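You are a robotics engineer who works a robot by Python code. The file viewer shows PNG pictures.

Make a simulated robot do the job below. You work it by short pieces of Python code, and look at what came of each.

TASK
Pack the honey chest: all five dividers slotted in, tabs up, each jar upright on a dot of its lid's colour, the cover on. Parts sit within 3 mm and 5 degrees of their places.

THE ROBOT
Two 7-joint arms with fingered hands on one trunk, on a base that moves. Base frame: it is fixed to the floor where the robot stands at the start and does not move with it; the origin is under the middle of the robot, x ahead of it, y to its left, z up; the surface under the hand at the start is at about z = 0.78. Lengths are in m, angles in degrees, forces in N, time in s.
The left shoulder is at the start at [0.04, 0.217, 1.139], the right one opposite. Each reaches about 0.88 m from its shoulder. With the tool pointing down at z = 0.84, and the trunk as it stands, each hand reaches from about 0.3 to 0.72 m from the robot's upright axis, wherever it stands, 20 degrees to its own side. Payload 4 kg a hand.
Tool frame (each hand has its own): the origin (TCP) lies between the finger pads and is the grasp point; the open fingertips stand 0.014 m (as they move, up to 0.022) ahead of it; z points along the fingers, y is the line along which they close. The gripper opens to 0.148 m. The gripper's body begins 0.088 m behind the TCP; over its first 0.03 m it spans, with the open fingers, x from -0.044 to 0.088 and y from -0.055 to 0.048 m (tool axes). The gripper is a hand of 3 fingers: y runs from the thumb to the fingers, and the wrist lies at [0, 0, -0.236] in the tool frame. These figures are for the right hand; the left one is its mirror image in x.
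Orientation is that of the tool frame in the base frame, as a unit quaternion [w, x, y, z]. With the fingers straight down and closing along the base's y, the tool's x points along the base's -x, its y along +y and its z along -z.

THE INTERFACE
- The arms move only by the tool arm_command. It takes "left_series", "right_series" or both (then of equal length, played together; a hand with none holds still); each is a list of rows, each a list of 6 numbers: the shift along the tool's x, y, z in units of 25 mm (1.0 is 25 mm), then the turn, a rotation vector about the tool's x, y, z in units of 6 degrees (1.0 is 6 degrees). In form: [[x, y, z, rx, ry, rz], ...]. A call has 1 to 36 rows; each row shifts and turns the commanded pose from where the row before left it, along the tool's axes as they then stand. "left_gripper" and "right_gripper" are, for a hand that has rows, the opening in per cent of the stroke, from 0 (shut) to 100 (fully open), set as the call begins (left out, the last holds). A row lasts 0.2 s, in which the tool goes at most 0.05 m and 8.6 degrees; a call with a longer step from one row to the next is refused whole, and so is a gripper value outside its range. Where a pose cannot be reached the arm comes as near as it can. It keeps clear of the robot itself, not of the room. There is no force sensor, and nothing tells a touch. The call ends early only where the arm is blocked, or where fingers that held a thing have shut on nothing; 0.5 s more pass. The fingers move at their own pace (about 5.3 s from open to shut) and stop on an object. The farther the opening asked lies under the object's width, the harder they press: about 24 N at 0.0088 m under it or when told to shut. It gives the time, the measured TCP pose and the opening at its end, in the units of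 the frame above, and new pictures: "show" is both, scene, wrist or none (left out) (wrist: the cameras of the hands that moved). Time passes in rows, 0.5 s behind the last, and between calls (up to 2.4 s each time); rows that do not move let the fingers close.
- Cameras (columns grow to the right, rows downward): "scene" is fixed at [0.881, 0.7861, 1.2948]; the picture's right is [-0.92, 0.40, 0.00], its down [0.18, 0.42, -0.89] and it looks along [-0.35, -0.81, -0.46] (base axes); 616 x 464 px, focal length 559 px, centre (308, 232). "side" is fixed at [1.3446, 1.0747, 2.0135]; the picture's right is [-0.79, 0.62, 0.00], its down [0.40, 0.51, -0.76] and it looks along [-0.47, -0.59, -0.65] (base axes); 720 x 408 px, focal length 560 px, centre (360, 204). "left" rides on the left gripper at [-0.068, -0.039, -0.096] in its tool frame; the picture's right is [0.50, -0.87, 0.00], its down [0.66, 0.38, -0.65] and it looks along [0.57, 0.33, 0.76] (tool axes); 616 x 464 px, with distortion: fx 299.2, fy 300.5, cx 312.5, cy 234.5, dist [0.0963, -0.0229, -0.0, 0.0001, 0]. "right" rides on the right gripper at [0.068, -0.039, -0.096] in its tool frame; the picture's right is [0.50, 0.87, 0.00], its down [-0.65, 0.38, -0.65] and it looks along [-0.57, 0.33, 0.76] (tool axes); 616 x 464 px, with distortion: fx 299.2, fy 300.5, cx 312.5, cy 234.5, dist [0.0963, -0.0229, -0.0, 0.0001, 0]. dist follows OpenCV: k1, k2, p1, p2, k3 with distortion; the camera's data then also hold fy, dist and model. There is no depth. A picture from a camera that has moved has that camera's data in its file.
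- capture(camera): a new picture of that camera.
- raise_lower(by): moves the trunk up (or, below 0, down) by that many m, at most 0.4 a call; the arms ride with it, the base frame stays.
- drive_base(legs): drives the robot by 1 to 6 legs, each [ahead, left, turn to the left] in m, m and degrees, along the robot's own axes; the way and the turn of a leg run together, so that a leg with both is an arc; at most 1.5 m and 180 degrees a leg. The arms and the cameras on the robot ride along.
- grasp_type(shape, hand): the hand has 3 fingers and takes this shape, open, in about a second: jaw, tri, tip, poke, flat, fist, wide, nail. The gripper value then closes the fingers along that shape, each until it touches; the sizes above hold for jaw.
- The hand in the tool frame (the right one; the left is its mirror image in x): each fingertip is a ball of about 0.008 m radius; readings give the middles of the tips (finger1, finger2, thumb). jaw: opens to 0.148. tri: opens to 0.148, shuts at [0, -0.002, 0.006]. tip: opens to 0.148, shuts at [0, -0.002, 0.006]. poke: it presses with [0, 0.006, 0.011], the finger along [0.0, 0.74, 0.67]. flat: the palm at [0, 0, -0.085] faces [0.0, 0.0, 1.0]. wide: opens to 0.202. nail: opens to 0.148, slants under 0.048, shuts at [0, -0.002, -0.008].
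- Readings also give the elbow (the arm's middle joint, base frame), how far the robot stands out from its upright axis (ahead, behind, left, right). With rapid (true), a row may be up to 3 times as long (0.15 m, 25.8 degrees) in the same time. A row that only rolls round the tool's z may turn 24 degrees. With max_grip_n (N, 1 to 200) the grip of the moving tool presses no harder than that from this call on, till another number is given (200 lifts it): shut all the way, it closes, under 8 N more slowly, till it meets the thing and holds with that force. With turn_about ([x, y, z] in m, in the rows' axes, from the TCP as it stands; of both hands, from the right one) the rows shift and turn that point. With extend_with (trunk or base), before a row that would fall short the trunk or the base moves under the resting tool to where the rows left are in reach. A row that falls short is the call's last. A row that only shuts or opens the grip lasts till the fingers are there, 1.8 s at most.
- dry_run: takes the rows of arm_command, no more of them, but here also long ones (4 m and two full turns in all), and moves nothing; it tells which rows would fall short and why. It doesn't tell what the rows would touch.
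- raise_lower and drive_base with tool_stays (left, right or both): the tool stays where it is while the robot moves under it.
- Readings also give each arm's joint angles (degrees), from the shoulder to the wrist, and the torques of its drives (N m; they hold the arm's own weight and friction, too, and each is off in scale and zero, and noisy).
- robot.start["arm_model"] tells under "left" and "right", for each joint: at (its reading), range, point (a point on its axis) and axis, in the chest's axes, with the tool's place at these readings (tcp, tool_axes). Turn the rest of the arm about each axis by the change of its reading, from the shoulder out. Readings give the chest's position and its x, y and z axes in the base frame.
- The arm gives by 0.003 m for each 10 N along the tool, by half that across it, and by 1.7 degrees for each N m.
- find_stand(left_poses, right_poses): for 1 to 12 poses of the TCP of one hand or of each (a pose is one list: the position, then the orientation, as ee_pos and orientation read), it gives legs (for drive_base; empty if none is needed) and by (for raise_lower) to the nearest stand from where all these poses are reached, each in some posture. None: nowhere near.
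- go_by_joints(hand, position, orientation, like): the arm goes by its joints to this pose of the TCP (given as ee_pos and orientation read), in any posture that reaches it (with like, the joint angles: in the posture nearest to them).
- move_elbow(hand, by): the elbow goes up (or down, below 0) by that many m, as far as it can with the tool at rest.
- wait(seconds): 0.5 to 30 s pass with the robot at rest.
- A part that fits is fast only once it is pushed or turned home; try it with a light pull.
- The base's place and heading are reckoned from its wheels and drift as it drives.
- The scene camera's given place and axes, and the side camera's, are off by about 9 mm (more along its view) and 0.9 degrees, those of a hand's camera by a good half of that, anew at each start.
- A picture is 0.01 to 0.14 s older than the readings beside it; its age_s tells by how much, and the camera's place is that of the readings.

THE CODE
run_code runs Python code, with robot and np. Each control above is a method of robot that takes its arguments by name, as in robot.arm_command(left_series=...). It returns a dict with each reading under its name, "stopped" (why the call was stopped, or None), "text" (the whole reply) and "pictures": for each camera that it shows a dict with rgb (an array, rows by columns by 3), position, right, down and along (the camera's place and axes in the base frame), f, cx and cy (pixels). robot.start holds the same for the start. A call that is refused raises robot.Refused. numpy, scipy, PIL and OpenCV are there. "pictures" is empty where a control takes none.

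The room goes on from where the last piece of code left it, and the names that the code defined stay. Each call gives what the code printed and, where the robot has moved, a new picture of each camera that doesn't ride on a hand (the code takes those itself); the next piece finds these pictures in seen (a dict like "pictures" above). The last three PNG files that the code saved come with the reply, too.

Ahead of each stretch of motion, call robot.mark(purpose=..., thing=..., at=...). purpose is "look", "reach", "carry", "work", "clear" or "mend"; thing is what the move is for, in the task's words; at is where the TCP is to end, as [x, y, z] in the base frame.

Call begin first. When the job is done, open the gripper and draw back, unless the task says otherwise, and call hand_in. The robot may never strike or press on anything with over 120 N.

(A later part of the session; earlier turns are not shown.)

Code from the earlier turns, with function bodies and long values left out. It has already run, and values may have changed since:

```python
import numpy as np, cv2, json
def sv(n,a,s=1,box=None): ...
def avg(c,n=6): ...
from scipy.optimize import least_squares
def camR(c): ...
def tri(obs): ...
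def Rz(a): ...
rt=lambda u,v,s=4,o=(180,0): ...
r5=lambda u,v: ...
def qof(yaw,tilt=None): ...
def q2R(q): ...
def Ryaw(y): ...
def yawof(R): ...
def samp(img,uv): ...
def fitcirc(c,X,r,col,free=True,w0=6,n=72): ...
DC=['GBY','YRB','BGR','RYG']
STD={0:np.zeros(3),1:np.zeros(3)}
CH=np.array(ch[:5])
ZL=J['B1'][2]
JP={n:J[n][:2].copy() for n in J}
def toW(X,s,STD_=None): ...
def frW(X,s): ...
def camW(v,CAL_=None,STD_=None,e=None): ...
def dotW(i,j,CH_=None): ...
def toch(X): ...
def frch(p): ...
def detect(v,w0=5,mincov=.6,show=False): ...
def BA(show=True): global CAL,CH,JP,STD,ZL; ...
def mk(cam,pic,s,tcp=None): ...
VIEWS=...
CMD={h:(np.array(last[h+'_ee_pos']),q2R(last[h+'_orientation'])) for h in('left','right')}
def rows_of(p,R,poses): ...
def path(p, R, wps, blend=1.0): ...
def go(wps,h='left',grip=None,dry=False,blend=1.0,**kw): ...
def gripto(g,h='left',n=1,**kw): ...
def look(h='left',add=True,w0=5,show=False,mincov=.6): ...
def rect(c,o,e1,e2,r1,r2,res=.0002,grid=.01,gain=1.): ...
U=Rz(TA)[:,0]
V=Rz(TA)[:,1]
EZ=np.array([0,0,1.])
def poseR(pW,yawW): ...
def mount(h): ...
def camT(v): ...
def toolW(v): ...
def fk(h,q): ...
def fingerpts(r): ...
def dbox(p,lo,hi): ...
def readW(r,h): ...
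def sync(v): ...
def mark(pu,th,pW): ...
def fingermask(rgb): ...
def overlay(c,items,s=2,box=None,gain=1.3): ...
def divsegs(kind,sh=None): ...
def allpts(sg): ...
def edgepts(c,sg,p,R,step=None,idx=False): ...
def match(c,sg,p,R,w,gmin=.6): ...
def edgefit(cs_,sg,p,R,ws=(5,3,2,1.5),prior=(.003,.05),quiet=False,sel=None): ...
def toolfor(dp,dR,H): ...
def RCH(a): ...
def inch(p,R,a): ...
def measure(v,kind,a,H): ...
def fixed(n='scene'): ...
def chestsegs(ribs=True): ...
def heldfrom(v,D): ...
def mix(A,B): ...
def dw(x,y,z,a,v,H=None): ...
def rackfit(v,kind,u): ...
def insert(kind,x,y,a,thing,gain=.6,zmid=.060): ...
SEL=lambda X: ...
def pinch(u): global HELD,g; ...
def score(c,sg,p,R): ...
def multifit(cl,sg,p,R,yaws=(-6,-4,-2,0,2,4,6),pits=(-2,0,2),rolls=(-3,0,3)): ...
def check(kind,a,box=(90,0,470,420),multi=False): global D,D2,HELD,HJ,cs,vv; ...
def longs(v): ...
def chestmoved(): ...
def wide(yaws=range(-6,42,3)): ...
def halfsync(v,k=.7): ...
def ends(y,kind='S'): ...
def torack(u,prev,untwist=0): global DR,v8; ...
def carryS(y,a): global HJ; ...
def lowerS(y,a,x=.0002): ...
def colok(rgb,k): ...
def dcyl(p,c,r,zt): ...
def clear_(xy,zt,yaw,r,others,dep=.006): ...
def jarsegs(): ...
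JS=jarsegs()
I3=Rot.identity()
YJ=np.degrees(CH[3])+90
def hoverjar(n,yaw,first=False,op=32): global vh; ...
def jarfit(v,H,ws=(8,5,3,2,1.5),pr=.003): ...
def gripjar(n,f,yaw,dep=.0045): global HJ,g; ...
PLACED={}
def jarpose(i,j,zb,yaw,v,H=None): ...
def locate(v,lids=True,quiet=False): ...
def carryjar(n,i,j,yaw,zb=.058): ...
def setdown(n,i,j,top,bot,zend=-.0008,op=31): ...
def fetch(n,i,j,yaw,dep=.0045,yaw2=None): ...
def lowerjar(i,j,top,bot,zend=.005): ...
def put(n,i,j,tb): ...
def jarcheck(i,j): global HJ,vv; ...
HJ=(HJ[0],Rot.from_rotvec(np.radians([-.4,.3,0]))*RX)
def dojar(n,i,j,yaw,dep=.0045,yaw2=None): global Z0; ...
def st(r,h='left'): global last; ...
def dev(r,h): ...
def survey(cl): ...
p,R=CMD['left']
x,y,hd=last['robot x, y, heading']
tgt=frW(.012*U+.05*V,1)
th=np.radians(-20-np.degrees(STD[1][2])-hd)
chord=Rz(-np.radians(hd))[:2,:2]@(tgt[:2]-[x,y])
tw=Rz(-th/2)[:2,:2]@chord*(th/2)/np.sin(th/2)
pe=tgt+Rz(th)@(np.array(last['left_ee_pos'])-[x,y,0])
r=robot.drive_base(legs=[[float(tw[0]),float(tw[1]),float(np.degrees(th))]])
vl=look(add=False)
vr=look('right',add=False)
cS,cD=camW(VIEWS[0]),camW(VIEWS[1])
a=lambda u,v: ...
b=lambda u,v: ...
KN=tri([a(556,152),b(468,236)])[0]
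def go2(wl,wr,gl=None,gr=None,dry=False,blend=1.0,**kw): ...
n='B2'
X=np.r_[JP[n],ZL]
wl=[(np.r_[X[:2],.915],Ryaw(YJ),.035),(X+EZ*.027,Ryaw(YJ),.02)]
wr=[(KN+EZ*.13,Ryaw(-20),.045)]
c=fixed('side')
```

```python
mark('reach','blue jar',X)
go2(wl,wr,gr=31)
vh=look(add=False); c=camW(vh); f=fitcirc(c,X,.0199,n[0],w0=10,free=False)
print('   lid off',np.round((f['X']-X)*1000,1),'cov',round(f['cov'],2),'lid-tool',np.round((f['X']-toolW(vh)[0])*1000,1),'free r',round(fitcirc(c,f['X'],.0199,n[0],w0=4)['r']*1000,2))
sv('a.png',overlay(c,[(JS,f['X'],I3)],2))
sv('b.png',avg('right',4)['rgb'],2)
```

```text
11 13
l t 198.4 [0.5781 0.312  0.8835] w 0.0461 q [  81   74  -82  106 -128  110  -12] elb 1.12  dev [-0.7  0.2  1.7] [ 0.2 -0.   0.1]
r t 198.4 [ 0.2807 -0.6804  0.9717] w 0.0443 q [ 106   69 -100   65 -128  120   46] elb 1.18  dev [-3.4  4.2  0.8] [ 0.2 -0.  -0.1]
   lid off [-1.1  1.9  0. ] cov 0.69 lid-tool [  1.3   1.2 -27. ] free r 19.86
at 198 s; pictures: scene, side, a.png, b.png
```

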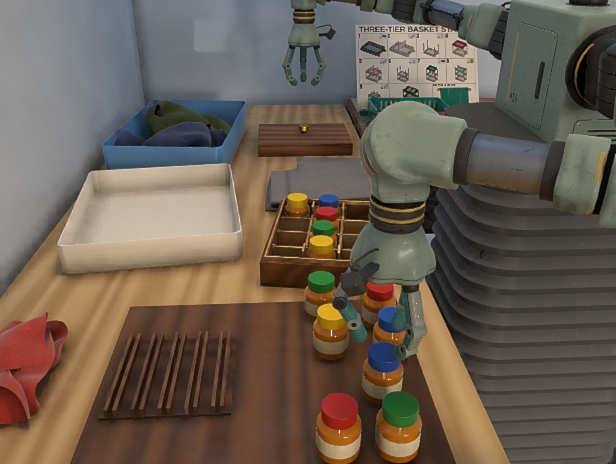

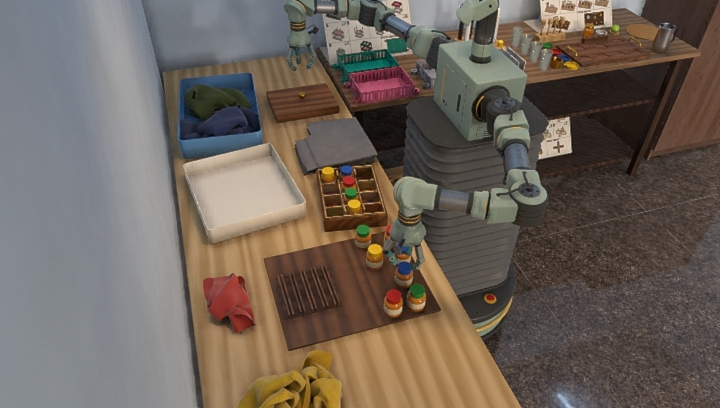

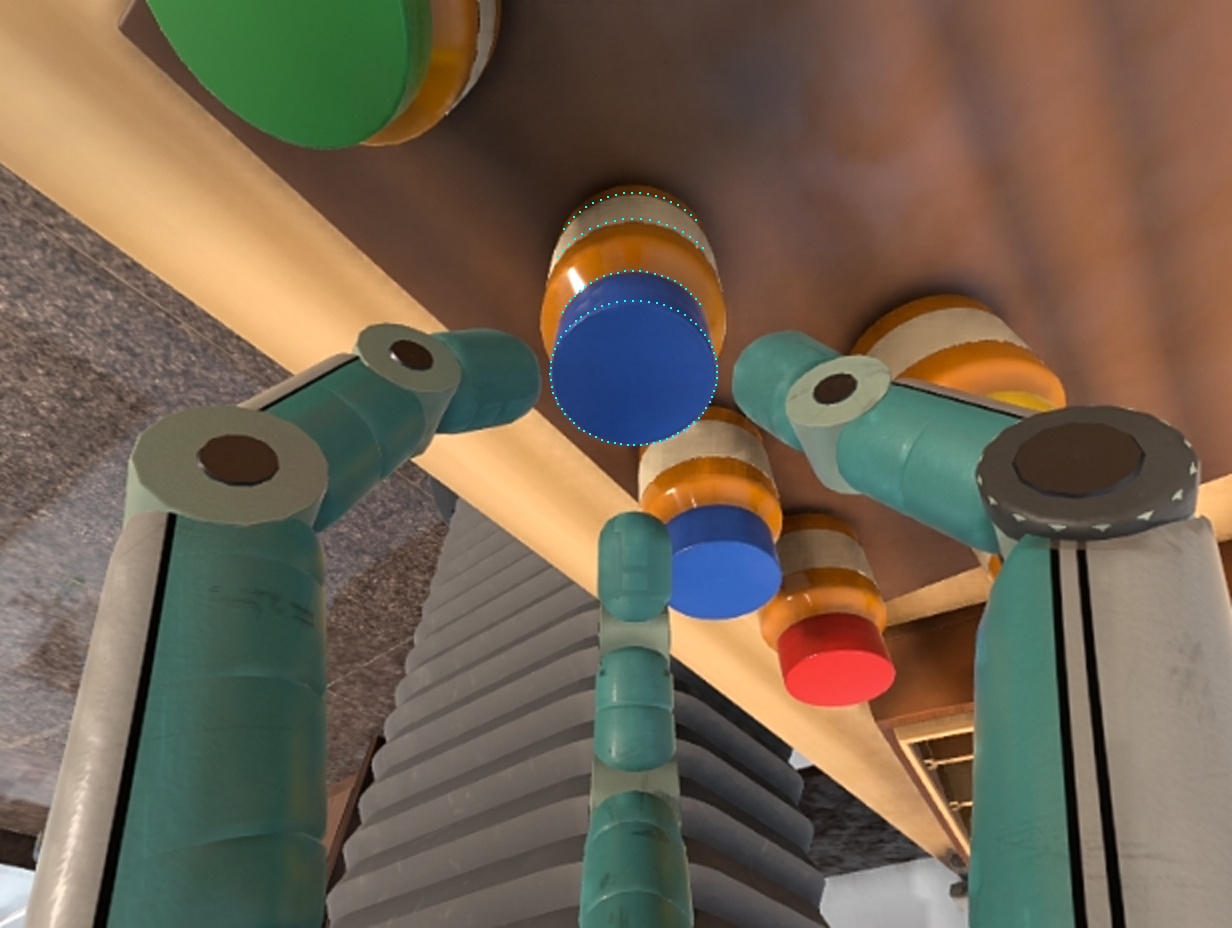

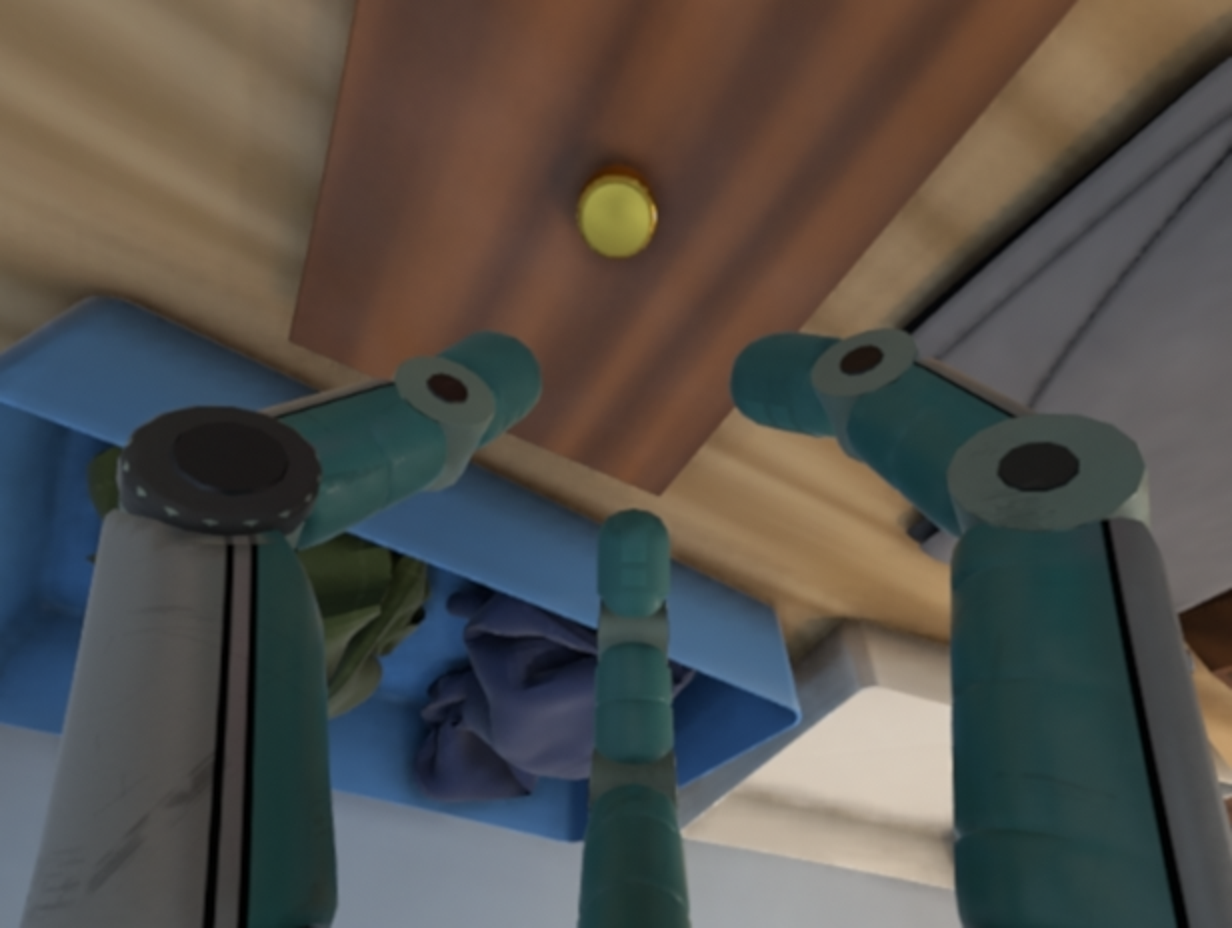

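```python
dep=.006; Z0=.0048-dep; i,j=1,2; assert DC[i][j]==n[0]
r=gripjar(n,f,YJ,dep)
if not(.031<r['left_width']<.041) or HJ[0][2]>.0028 or np.hypot(*HJ[0][:2])>.003: print('GRIP?')
else: print(put(n,i,j,carryjar(n,i,j,YJ)))
```

```text
sync mm [-2.3  0.7 -0. ] [ 0.13 -0.06  0.01]
l t 199.9 [0.5802 0.3144 0.8549] w 0.0461 q [  77   74  -82  105 -128  105  -10] elb 1.11  dev [2.5 0.7 0.1] [ 0.2 -0.   0.1]
   jar in hand [0.8 0.8 0.7] [-0.3  0.4 -0. ] score 80
l t 201.4 [0.5801 0.3145 0.8546] w 0.0351 q [  77   74  -82  105 -128  105  -10] elb 1.11  dev [ 2.4  0.8 -0.2] [ 0.2 -0.   0.1]
   jar in hand [1.3 0.6 0.3] [-0.3  0.3  0. ] score 66
l t 206.3 [ 0.5302 -0.1217  0.9164] w 0.0354 q [  86   13  -80   85 -138  122   21] elb 1.11  dev [-0.1  0.5  3. ] [-0.3  0.1  0. ]
   locate ['12', '20', '22', '30', 'p21', 'p01'] lip 158 [ 1.9 -0.9 -1.8  0.7  0.5 -0.8]
   jar in hand [1.9 1.3 0.6] [ 0.4 -0.5  0. ] score 64
   jar top [  1.8   0.4 126.3] bottom [ 2.6  0.8 61.3]
l t 208.0 [ 0.529  -0.1222  0.8596] w 0.0354 q [  80   13  -81   85 -140  117   23] elb 1.08  dev [ 0.5 -0.4  2.5] [-0.4 -0.   0. ]
   locate ['22', 'p21', 'p01', 'p11', 'p02'] lip 127 [ 1.8 -1.1 -1.9 -0.2  1.5  0.1]
   jar in hand [ 0.7  0.4 -0.9]
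   jar top [ 0.8  0.7 71.2] bottom [1.6 1.2 6.2]
l t 209.1 [ 0.5269 -0.1216  0.854 ] w 0.0354 q [  79   13  -81   86 -140  116   24] elb 1.08  dev [-0.5  0.4  3.8] [-0.4 -0.   0. ]
   locate ['22', 'p21', 'p01', 'p11', 'p02'] lip 122 [ 0.8 -2.3 -1.  -0.5  0.8  0.3]
   jar in hand [ 0.6  0.3 -1.2]
   jar top [-0.6 -0.1 65.4] bottom [0.2 0.4 0.4]
l t 210.4 [ 0.527  -0.1221  0.8514] w 0.0458 q [  79   13  -82   85 -140  116   24] elb 1.07  dev [-0.4 -0.1  1.2] [-0.2  0.2  0. ]
   locate ['22', 'p21', 'p01', 'p11', 'p02'] lip 124 [ 1.8 -1.5  0.3 -0.3  1.   0.5]
   PLACED B2 (1, 2) [-0.6 -0.1  0. ] 0.5 r 19.91
True
at 210 s; pictures: scene, side, a.png
```

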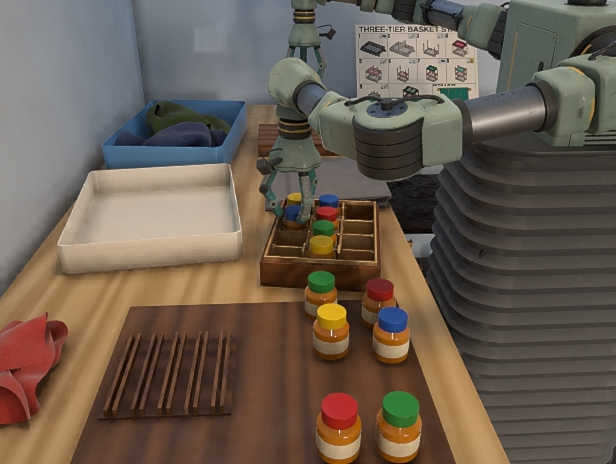

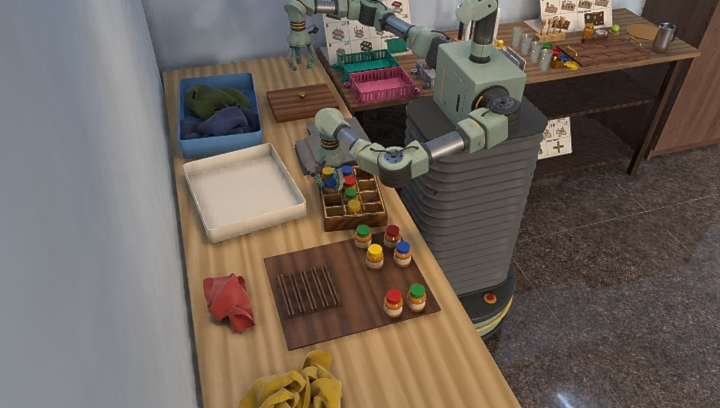

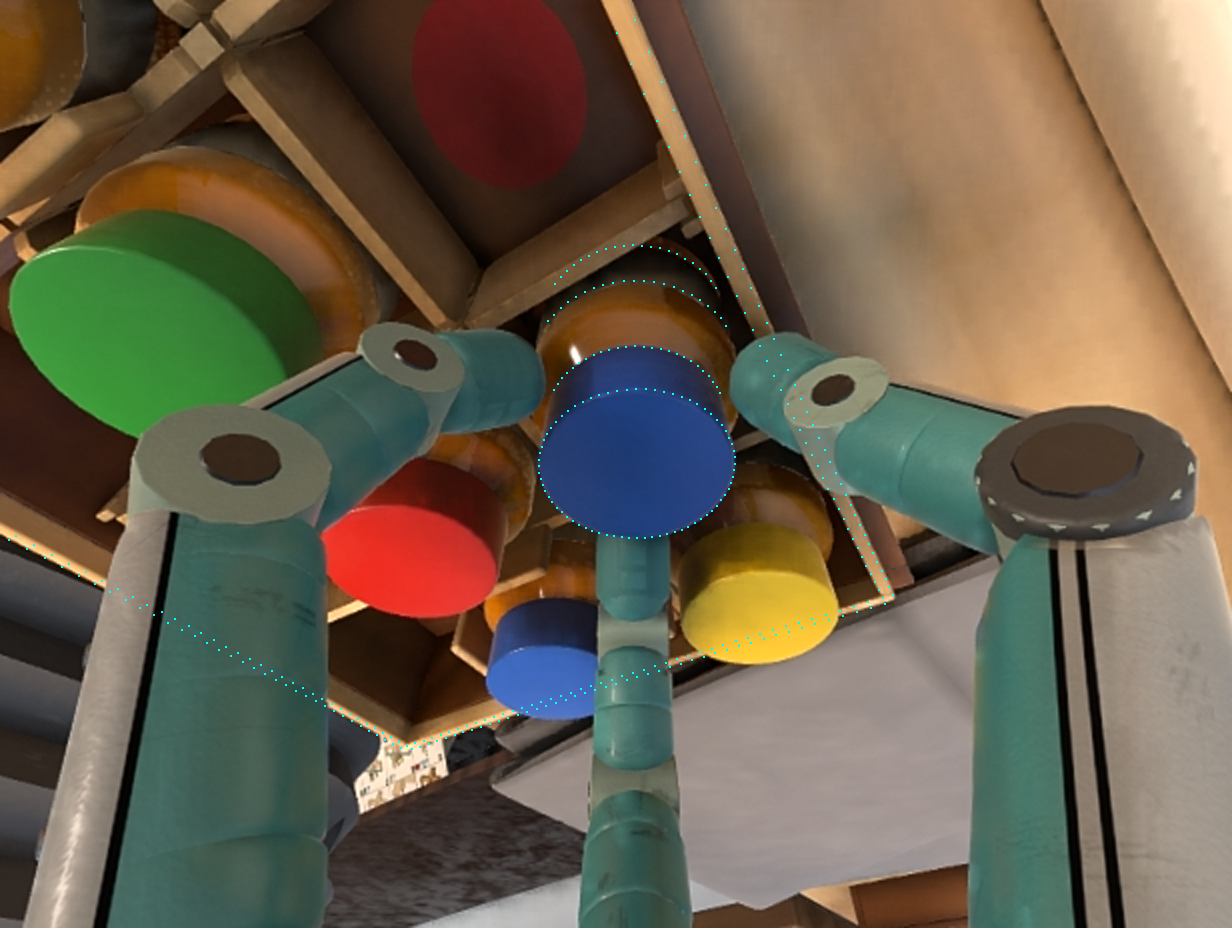

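```python
print(dojar('R3',2,2,YJ,dep=.006))
```

```text
l t 215.3 [0.6705 0.375  0.8829] w 0.0464 q [  83   67  -84   76 -127  108  -35] elb 1.12  dev [1.3 1.7 1.1] [-0.3 -0.3  0. ]
   lid off [-0.2  1.3  0. ] cov 0.62 lid-tool [ -1.8   0.9 -26.3] free r 19.51
   sync mm [ 1.6  0.4 -0.7] [-0.09 -0.37 -0.02]
l t 216.7 [0.6687 0.3765 0.8556] w 0.0464 q [  80   67  -83   76 -126  105  -33] elb 1.11  dev [-0.2  1.9  0.8] [-0.1  0.2  0.1]
   jar in hand [-0.2 -0.4  2.6] [ 0.  -0.1  0. ] score 90
l t 217.7 [0.6675 0.3753 0.8555] w 0.0368 q [  80   67  -83   76 -126  105  -33] elb 1.11  dev [-1.5  0.7  0.7] [-0.1  0.2  0.1]
   jar in hand [-0.  -0.2  1.6] [ 0.1 -0.1  0. ] score 84
l t 222.5 [ 0.5553 -0.0703  0.9168] w 0.0359 q [  85   20  -78   88 -138  124   16] elb 1.11  dev [-2.3 -1.1  2. ] [0.1 0.1 0.1]
   locate ['10', '32', 'p11', 'p31', 'p02'] lip 250 [ 0.2 -0.4 -0.4  1.6  2.8 -1. ]
   jar in hand [-0.1 -0.5  1.1] [-0.2  0.5  0. ] score 78
   jar top [  1.   -1.2 125.9] bottom [ 0.5 -1.8 60.9]
l t 224.3 [ 0.5566 -0.0675  0.8605] w 0.0359 q [  79   20  -79   88 -140  118   18] elb 1.08  dev [-1.   0.4  1.6] [0.1 0.1 0.1]
   locate ['32', 'p21', 'p11', 'p31', 'p02', 'p12'] lip 213 [ 2.2 -0.7 -0.4  0.9  1.2  0.5]
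   jar in hand [-0.8 -1.  -0. ]
   jar top [ 1.2  0.5 71.7] bottom [ 0.7 -0.2  6.7]
l t 225.9 [ 0.555  -0.0676  0.8564] w 0.0359 q [  78   20  -80   88 -141  118   18] elb 1.07  dev [-1.9  0.   4.9] [0.1 0.1 0.1]
   locate ['32', 'p21', 'p01', 'p11', 'p31', 'p02', 'p12'] lip 207 [ 1.  -0.3 -2.1  0.2  1.2 -0. ]
   jar in hand [-0.7 -1.  -0.2]
   jar top [-0.1  0.  65.2] bottom [-0.6 -0.7  0.2]
l t 227.2 [ 0.5556 -0.069   0.853 ] w 0.0469 q [  78   20  -80   88 -141  118   18] elb 1.07  dev [-1.3 -1.4  1.5] [0.1 0.1 0.1]
   locate ['32', 'p21', 'p01', 'p11', 'p31', 'p02', 'p12'] lip 208 [ 1.2 -1.  -0.4  0.6  1.4 -0.1]
   PLACED R3 (2, 2) [-0.4 -0.1  0. ] 0.61 r 19.93
True
at 227 s; pictures: scene, side, a.png
```

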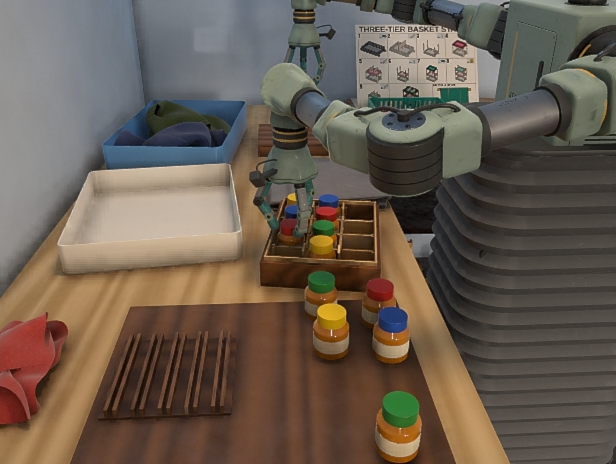

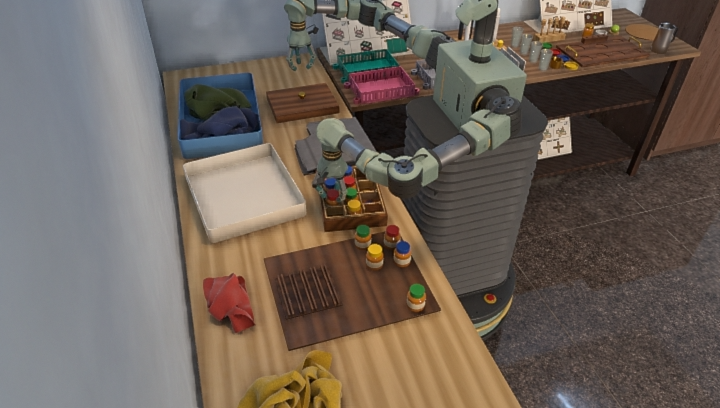

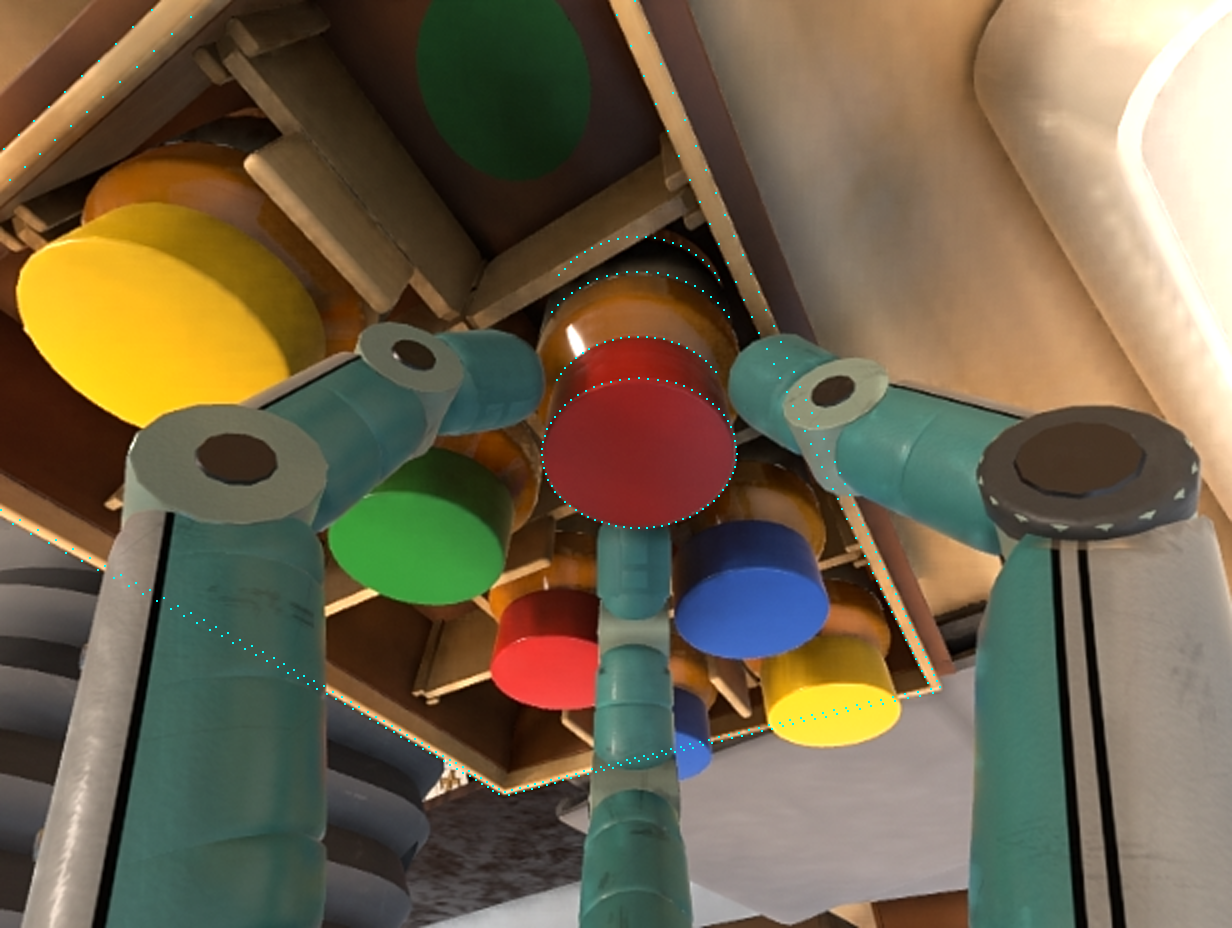

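```python
print(dojar('G2',3,2,YJ-4,dep=.006))
```

```text
l t 231.7 [0.6057 0.3959 0.8835] w 0.0447 q [  81   78  -82   93 -127  109  -33] elb 1.13  dev [ 0.2 -0.4  1.7] [-0.   0.3  0.1]
   lid off [-0.3  2.5  0. ] cov 0.61 lid-tool [  0.8   2.4 -27.9] free r 19.52
   sync mm [-1.1  0.1  0.9] [0.05 0.42 0.16]
l t 233.0 [0.607  0.3972 0.857 ] w 0.0447 q [  77   78  -82   92 -125  103  -31] elb 1.12  dev [ 1.8 -1.6  2.2] [-0.  -0.2 -0.5]
   jar in hand [0.2 0.8 2.7] [-0.4  0.   0. ] score 87
l t 234.1 [0.6052 0.3979 0.8557] w 0.0334 q [  77   78  -82   92 -125  102  -31] elb 1.12  dev [-0.  -0.9  0.9] [-0.1 -0.2 -0.5]
   jar in hand [0.3 1.1 1.4] [-0.4  0.1 -0. ] score 80
l t 239.0 [ 0.5867 -0.0164  0.9173] w 0.0331 q [  84   28  -77   90 -139  124    5] elb 1.11  dev [-0.8 -0.5  2.7] [-0.4  0.1 -0.3]
   locate ['20', 'p21', 'p01', 'p11', 'p02', 'p12', 'G1'] lip 259 [ 1.9 -1.2 -2.   0.7 -0.6 -1.3]
   jar in hand [0.2 1.  1.3] [-0.6  0.6 -0. ] score 74
   jar top [  2.1  -1.3 126.5] bottom [ 1.9 -2.2 61.5]
l t 240.8 [ 0.5843 -0.0129  0.8603] w 0.0334 q [  78   28  -77   90 -141  118    7] elb 1.07  dev [-2.4  1.   2.2] [-0.4  0.1 -0.3]
   locate ['p21', 'p01', 'p11', 'p31', 'p02', 'p12', 'p22'] lip 191 [ 1.7 -0.6 -0.9 -0.2  2.4  0.5]
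   jar in hand [-0.8  0.3 -0.1]
   jar top [ 0.1  1.3 70.7] bottom [-0.2  0.2  5.8]
l t 241.8 [ 0.5848 -0.0161  0.8559] w 0.0334 q [  77   28  -77   90 -142  118    7] elb 1.07  dev [-1.6 -1.5  4.4] [-0.4  0.1 -0.3]
   locate ['p21', 'p01', 'p11', 'p31', 'p02', 'p12', 'p22'] lip 204 [ 2.3 -0.9 -1.9  0.4  2.   0.6]
   jar in hand [-0.5  0.5  0.1]
   jar top [ 0.3 -0.3 65.3] bottom [ 0.  -1.3  0.3]
l t 243.0 [ 0.5845 -0.0149  0.8543] w 0.0461 q [  77   28  -77   90 -142  118    7] elb 1.07  dev [-1.9 -0.3  2.8] [-0.4  0.1 -0.3]
   locate ['p21', 'p01', 'p11', 'p31', 'p02', 'p12', 'p22'] lip 205 [ 0.4 -0.2 -0.9 -0.1  2.1  0.2]
   PLACED G2 (3, 2) [ 0.2 -0.6  0. ] 0.68 r 19.88
True
at 243 s; pictures: scene, side, a.png
```

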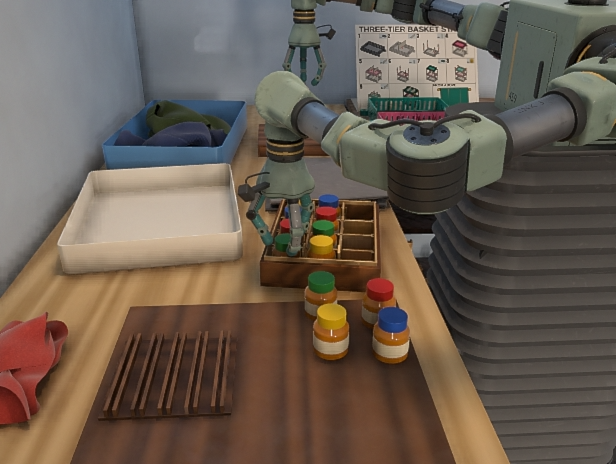

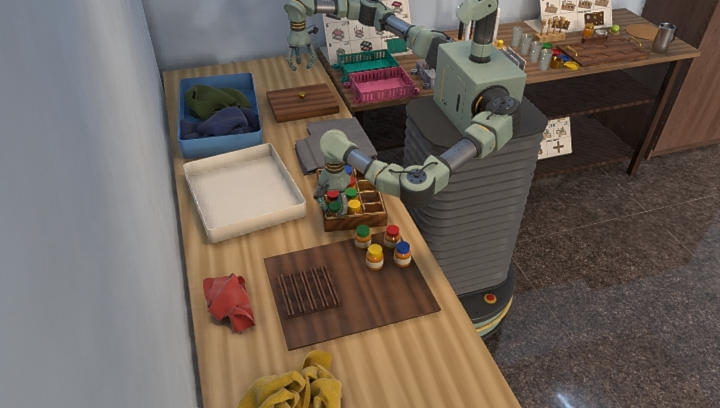

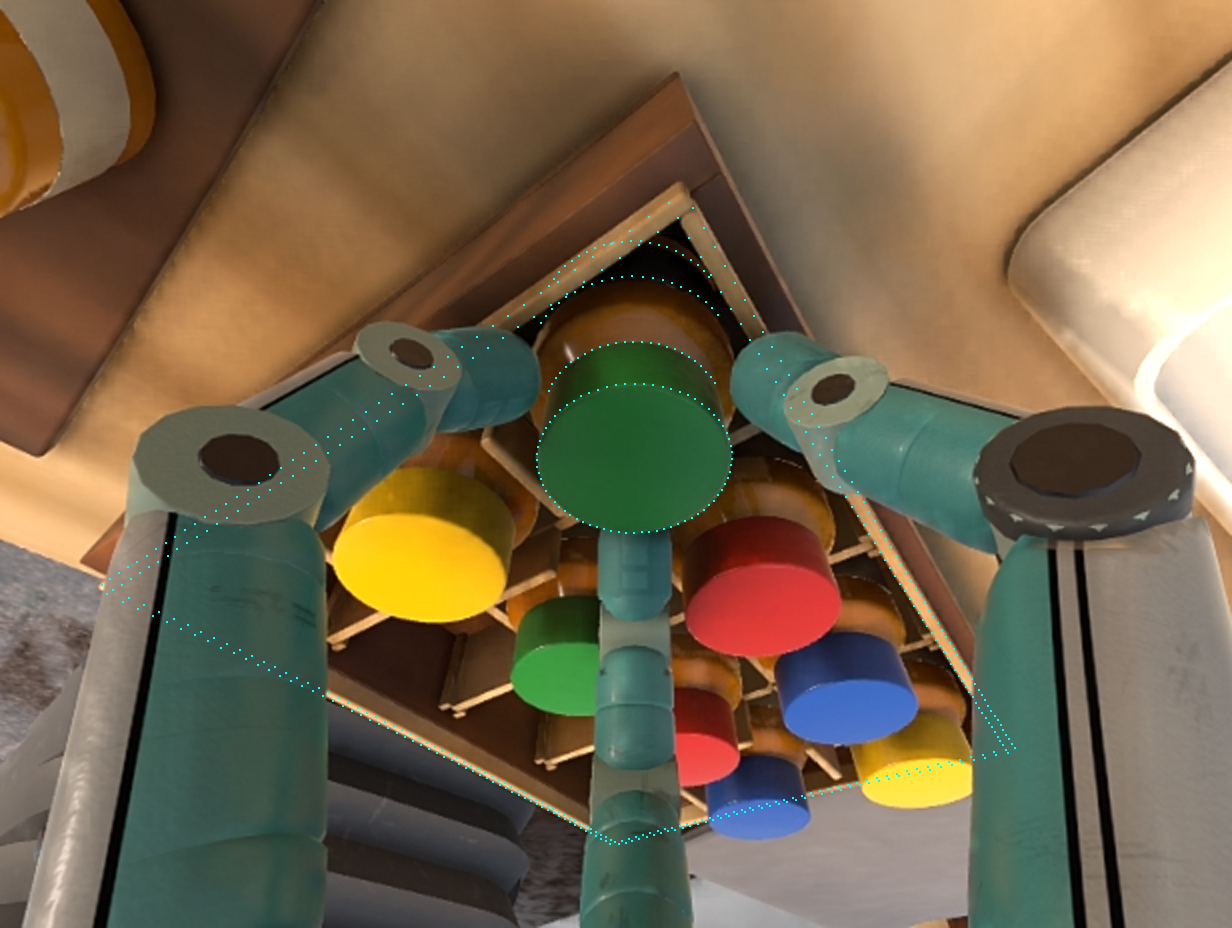

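```python
p,R=CMD['left']
for n,i in (('G1',0),('Y3',1),('B1',2),('R1',3)):
    X=np.r_[JP[n],ZL]; Ry=Ryaw(YJ+60); D=dotW(i,0)
    ps=[(np.r_[p[:2],.905],R),(np.r_[X[:2],.91],Ry),(X,Ry),(np.r_[X[:2],.945],Ry),(np.r_[D[:2],.945],Ry),(np.r_[D[:2],.853],Ry)]
    print(n,robot.dry_run(left_series=rows_of(p,R,ps))['text'])
print([ (j['at'],j['range']) for j in robot.start['arm_model']['left']['joints']] if 'joints' in robot.start['arm_model']['left'] else robot.start['arm_model']['left'])
```

```text
G1 every row is in reach
left fingertips at the last pose, as now bent (base frame): [[0.365, -0.105, 0.85], [0.392, -0.151, 0.85], [0.418, -0.103, 0.85]]
Y3 every row is in reach
left fingertips at the last pose, as now bent (base frame): [[0.394, -0.051, 0.85], [0.421, -0.097, 0.85], [0.447, -0.05, 0.85]]
B1 every row is in reach
left fingertips at the last pose, as now bent (base frame): [[0.422, 0.003, 0.85], [0.45, -0.044, 0.85], [0.476, 0.004, 0.85]]
R1 every row is in reach
left fingertips at the last pose, as now bent (base frame): [[0.451, 0.056, 0.849], [0.479, 0.01, 0.85], [0.504, 0.058, 0.849]]
{'at': [112.45, 45.39, -100.25, 85.33, -115.76, 119.73, -91.27], 'range': [[-66.0, 170.0], [-23.0, 147.0], [-147.0, 147.0], [2.0, 144.0], [-164.0, 164.0], [-164.0, 164.0], [-172.0, 172.0]], 'point': [[0.0347, 0.1458, 0.0011], [0.0347, 0.2159, 0.0011], [0.1057, 0.2939, 0.0309], [0.2928, 0.4551, 0.1035], [0.3785, 0.422, 0.1227], [0.523, 0.3029, 0.1469], [0.5235, 0.3029, 0.0919]], 'axis': [[0.0, -1.0, -0.0006], [-0.3862, -0.0005, 0.9224], [-0.6478, -0.7118, -0.2716], [0.2632, 0.1255, -0.9566], [-0.7653, 0.6309, -0.1277], [-0.0236, 0.8654, 0.5005], [-0.0083, -0.0005, 1.0]], 'slides': [False, False, False, False, False, False, False], 'tcp': [0.525, 0.303, -0.0888], 'tool_axes': [[-1.0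, -0.0003, -0.0083], [-0.0003, 1.0, 0.0005], [0.0083, 0.0005, -1.0]]}
at 243 s; pictures: scene, side
```

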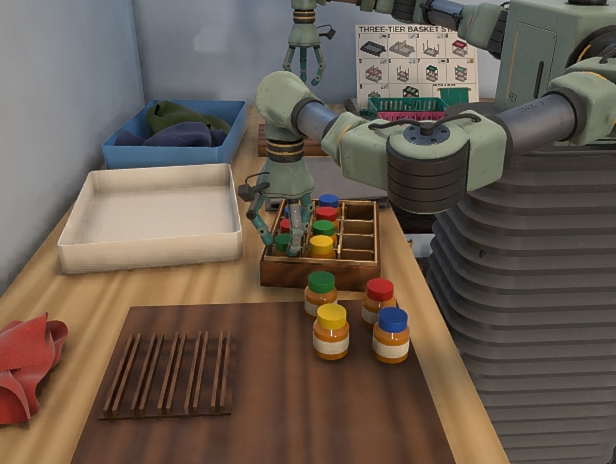

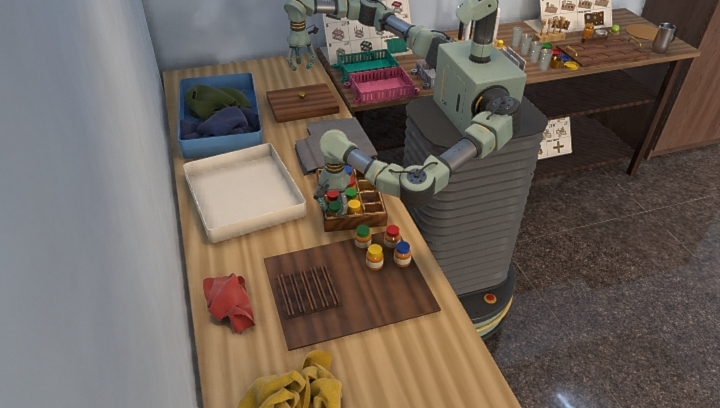

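```python
print(dojar('G1',0,0,YJ+60,dep=.006))
```

```text
l t 246.1 [0.5811 0.1236 0.8854] w 0.0464 q [  74   47  -69  104 -143  126   60] elb 1.07  dev [-0.6  0.3  3.6] [-0.2 -0.1 -0.3]
   lid off [-0.4  2.2  0. ] cov 0.44 lid-tool [ -0.4   3.3 -29.3] free r 19.38
   sync mm [-0.1 -1.1  2.3] [-0.18 -0.2  -0.29]
l t 247.5 [0.5801 0.1258 0.855 ] w 0.0464 q [  70   47  -69  104 -144  123   62] elb 1.06  dev [-1.1  0.3  0.2] [0.  0.3 0.1]
   jar in hand [1.8 1.2 1.5] [-0.   0.7  0. ] score 95
l t 248.6 [0.58   0.1259 0.8547] w 0.0352 q [  70   48  -69  104 -144  123   62] elb 1.06  dev [-1.2  0.4 -0.1] [0.2 0.3 0.1]
   jar in hand [2.1 0.6 0.1] [-0.3  0.6  0. ] score 77
l t 252.2 [ 0.3934 -0.1184  0.9147] w 0.0355 q [  81    9  -77  110 -142  131  103] elb 1.09  dev [ 1.  -0.9  1.4] [-0.   0.2  0.3]
   locate ['00', '10', 'p11', 'p12'] lip 70 [ 1.7 -0.7 -0.9  0.4 -0.8 -1. ]
   jar in hand [2.6 1.1 0.8] [ 0.4  0.3 -0. ] score 62
   jar top [  2.7   0.3 125.6] bottom [ 2.8  1.  60.6]
l t 254.1 [ 0.3896 -0.116   0.8602] w 0.0355 q [  77   10  -82  110 -144  124  107] elb 1.06  dev [-0.5  0.9  2.4] [0.  0.3 0.3]
   locate ['10', 'p01', 'p11'] lip 89 [ 2.4  0.3 -1.5  0.9 -1.  -1.8]
   jar in hand [ 2.   0.7 -0.3]
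   jar top [-0.7  0.2 69.9] bottom [-0.6  1.   4.9]
l t 255.1 [ 0.3906 -0.1163  0.8552] w 0.0355 q [  76   10  -83  110 -144  123  107] elb 1.05  dev [0.2 1.2 3.2] [-0.1  0.2  0.3]
   locate ['10', 'p01', 'p11'] lip 93 [ 0.2 -0.9 -0.5  0.9 -0.7 -1.8]
   jar in hand [ 1.9  0.7 -0.6]
   jar top [-0.3 -0.3 65.7] bottom [-0.1  0.5  0.7]
l t 256.4 [ 0.3885 -0.1171  0.853 ] w 0.0462 q [  76   10  -83  110 -144  123  107] elb 1.05  dev [-1.9  0.5  1. ] [0.  0.3 0.3]
   locate ['10', 'p01'] lip 93 [ 2.8 -2.2 -0.3  0.2 -1.1 -2.1]
   PLACED G1 (0, 0) [ 0.1 -0.3  0. ] 0.44 r 19.86
True
at 256 s; pictures: scene, side, a.png
```

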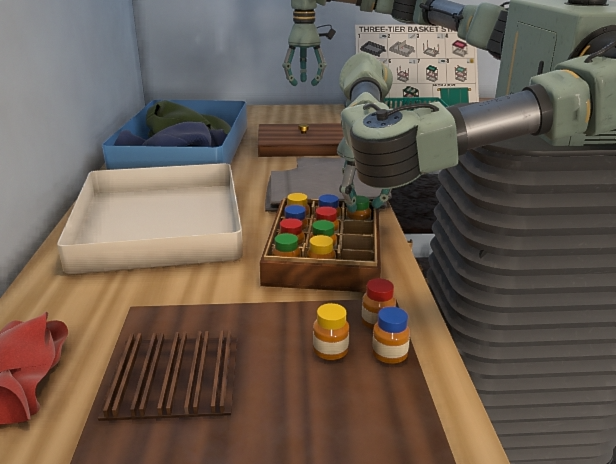

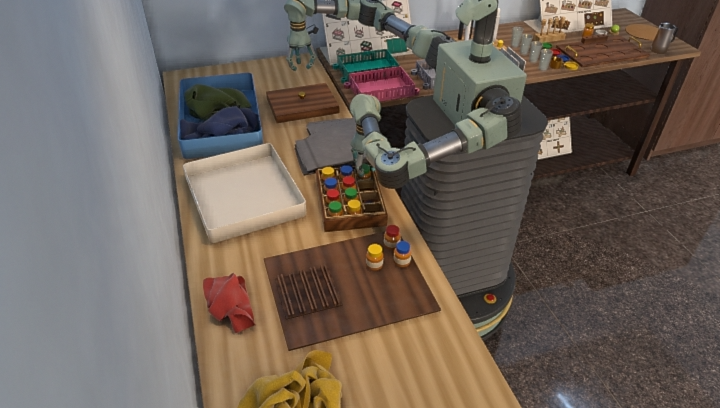

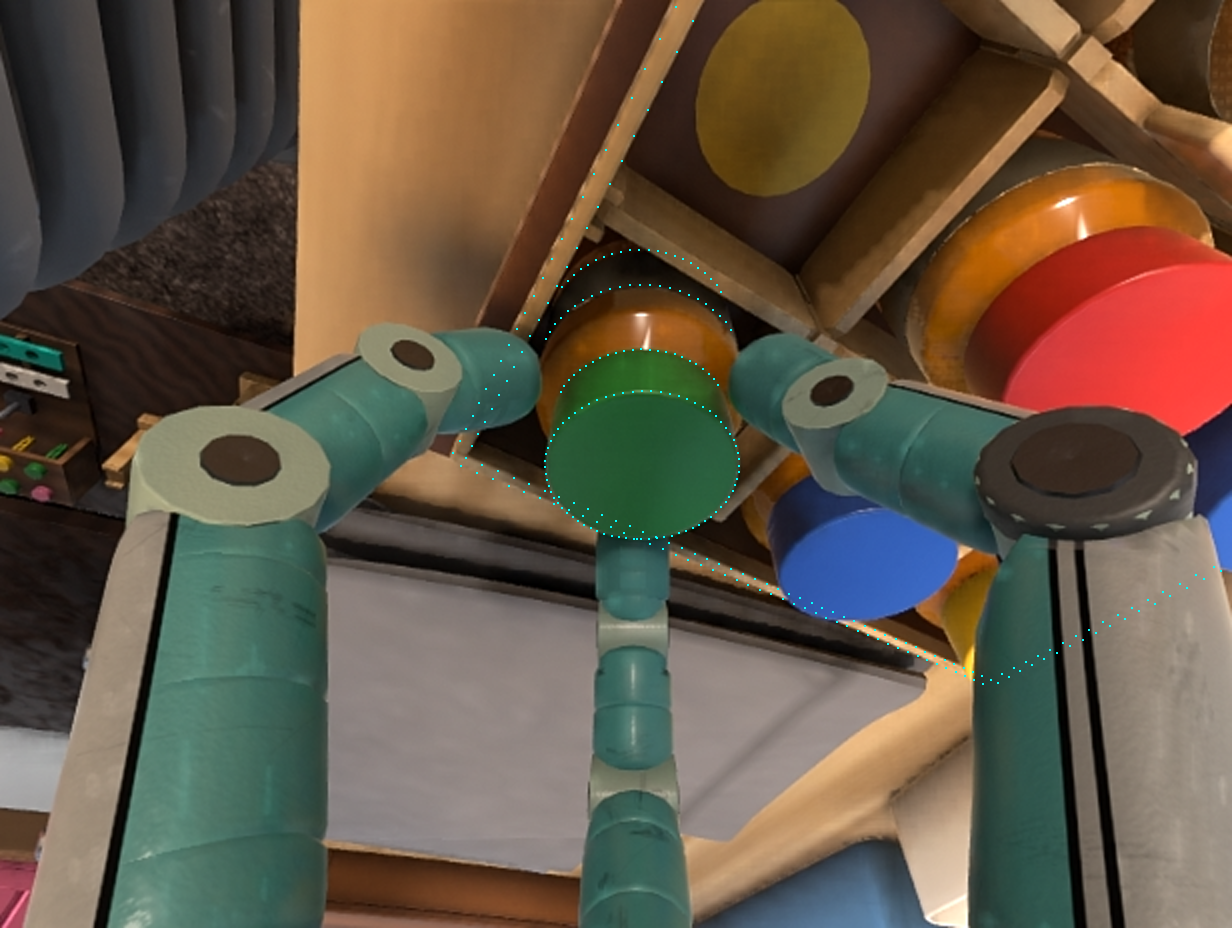

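```python
n,i,j,yaw,dep='Y3',1,0,YJ+60,.006; Z0=.0048-dep
f=hoverjar(n,yaw,op=None)
survey([fixed('scene'),fixed('side')])
if f['cov']<.35 or np.linalg.norm(f['X'][:2]-JP[n])>.005: print('LID?')
else:
    r=gripjar(n,f,yaw,dep)
    if not(.031<r['left_width']<.041) or HJ[0][2]>.0028 or np.hypot(*HJ[0][:2])>.003: print('GRIP?')
    else: print(put(n,i,j,carryjar(n,i,j,yaw)))
```

```text
l t 260.5 [0.6031 0.2108 0.881 ] w 0.0464 q [  83   59  -83  101 -130  111   57] elb 1.12  dev [-0.6  1.4 -0.8] [-0.  -0.   0.1]
   lid off [-1.3  2.1  0. ] cov 0.46 lid-tool [ -1.3   1.1 -24.3] free r 19.47
(0, 0) G hand [ 0.1 -0.3] | [ 0.3 -1.4] 0.29 | [ 1.3 -1.5] 0.44
(0, 1) B hand [-0.3  0.8] | - | [0.2 0.6] 0.85
(0, 2) Y hand [1.9 0.7] | [2.1 0.1] 0.97 | [2.  0.1] 0.83
(1, 1) R hand [0.5 0.3] | - | [ 0.4 -0.1] 0.65
(1, 2) B hand [-0.6 -0.1] | [ 0.3 -2. ] 0.51 | [-0.4 -1.1] 0.93
(2, 1) G hand [1.7 0.3] | - | [1.9 0.2] 0.62
(2, 2) R hand [-0.4 -0.1] | [-0.1 -1.2] 0.51 | [-0.1 -0.9] 0.76
(3, 1) Y hand [0.5 0.1] | - | [ 0.8 -0.5] 0.97
(3, 2) G hand [ 0.2 -0.6] | [ 0.1 -1.7] 0.88 | [ 0.2 -1.5] 0.71
   sync mm [ 0.   1.  -2.7] [0.13 0.01 0.12]
l t 261.7 [0.6022 0.2099 0.8579] w 0.0464 q [  80   59  -83  101 -130  108   59] elb 1.1  dev [-0.2 -1.6  3.1] [-0.  -0.   0.1]
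   jar in hand [-0.4 -0.8  3.1] [-0.3  0.6  0. ] score 107
l t 262.8 [0.6011 0.2104 0.8577] w 0.0368 q [  80   59  -83  101 -130  108   59] elb 1.1  dev [-1.3 -1.   2.9] [-0.  -0.   0.1]
   jar in hand [-0.3 -1.2  1.9] [-0.6  0.4  0. ] score 83
l t 266.9 [ 0.4209 -0.0656  0.9196] w 0.0366 q [  83   18  -78  115 -137  128  102] elb 1.1  dev [0.2 1.1 4.6] [-0.3  0.3  0.2]
   locate ['10', '20', 'p21', 'p01', 'p02', 'p22'] lip 145 [ 2.5 -0.1 -1.8  0.1 -1.  -1.3]
   jar in hand [ 0.4 -0.9  2.1] [-0.6  0.3  0. ] score 65
   jar top [  2.6  -0.8 128. ] bottom [ 2.4 -1.  63. ]
l t 268.9 [ 0.4179 -0.0655  0.8604] w 0.0363 q [  77   19  -82  115 -142  123  103] elb 1.06  dev [-1.4 -0.4  3.4] [-0.2  0.5  0.1]
   locate ['20', 'p21', 'p01', 'p11', 'p02', 'p00'] lip 106 [ 1.2 -0.6 -1.7 -0.6 -0.2  0.1]
   jar in hand [-0.4 -1.4  1.6]
   jar top [-0.4  0.2 69.3] bottom [-0.5 -0.1  4.3]
l t 270.0 [ 0.4203 -0.0668  0.8562] w 0.0364 q [  77   19  -82  115 -142  122  103] elb 1.06  dev [ 0.7 -1.5  4.3] [-0.3  0.4  0. ]
   locate ['20', 'p21', 'p01', 'p11', 'p02', 'p00'] lip 104 [ 2.6 -0.  -0.7 -0.3 -1.5 -0.9]
   jar in hand [-0.4 -1.3  1.5]
   jar top [ 0.6  0.2 65.7] bottom [ 0.5 -0.1  0.7]
l t 271.2 [ 0.42   -0.0663  0.8555] w 0.0436 q [  76   19  -82  115 -143  122  103] elb 1.06  dev [ 0.4 -1.   3.6] [-0.2  0.2  0.3]
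   locate ['20', 'p21', 'p01', 'p11', 'p02', 'p00'] lip 108 [ 2.4  0.5 -1.2  0.5 -1.1 -0.2]
   PLACED Y3 (1, 0) [ 1.  -0.4  0. ] 0.47 r 19.66
True
at 271 s; pictures: scene, side, a.png
```

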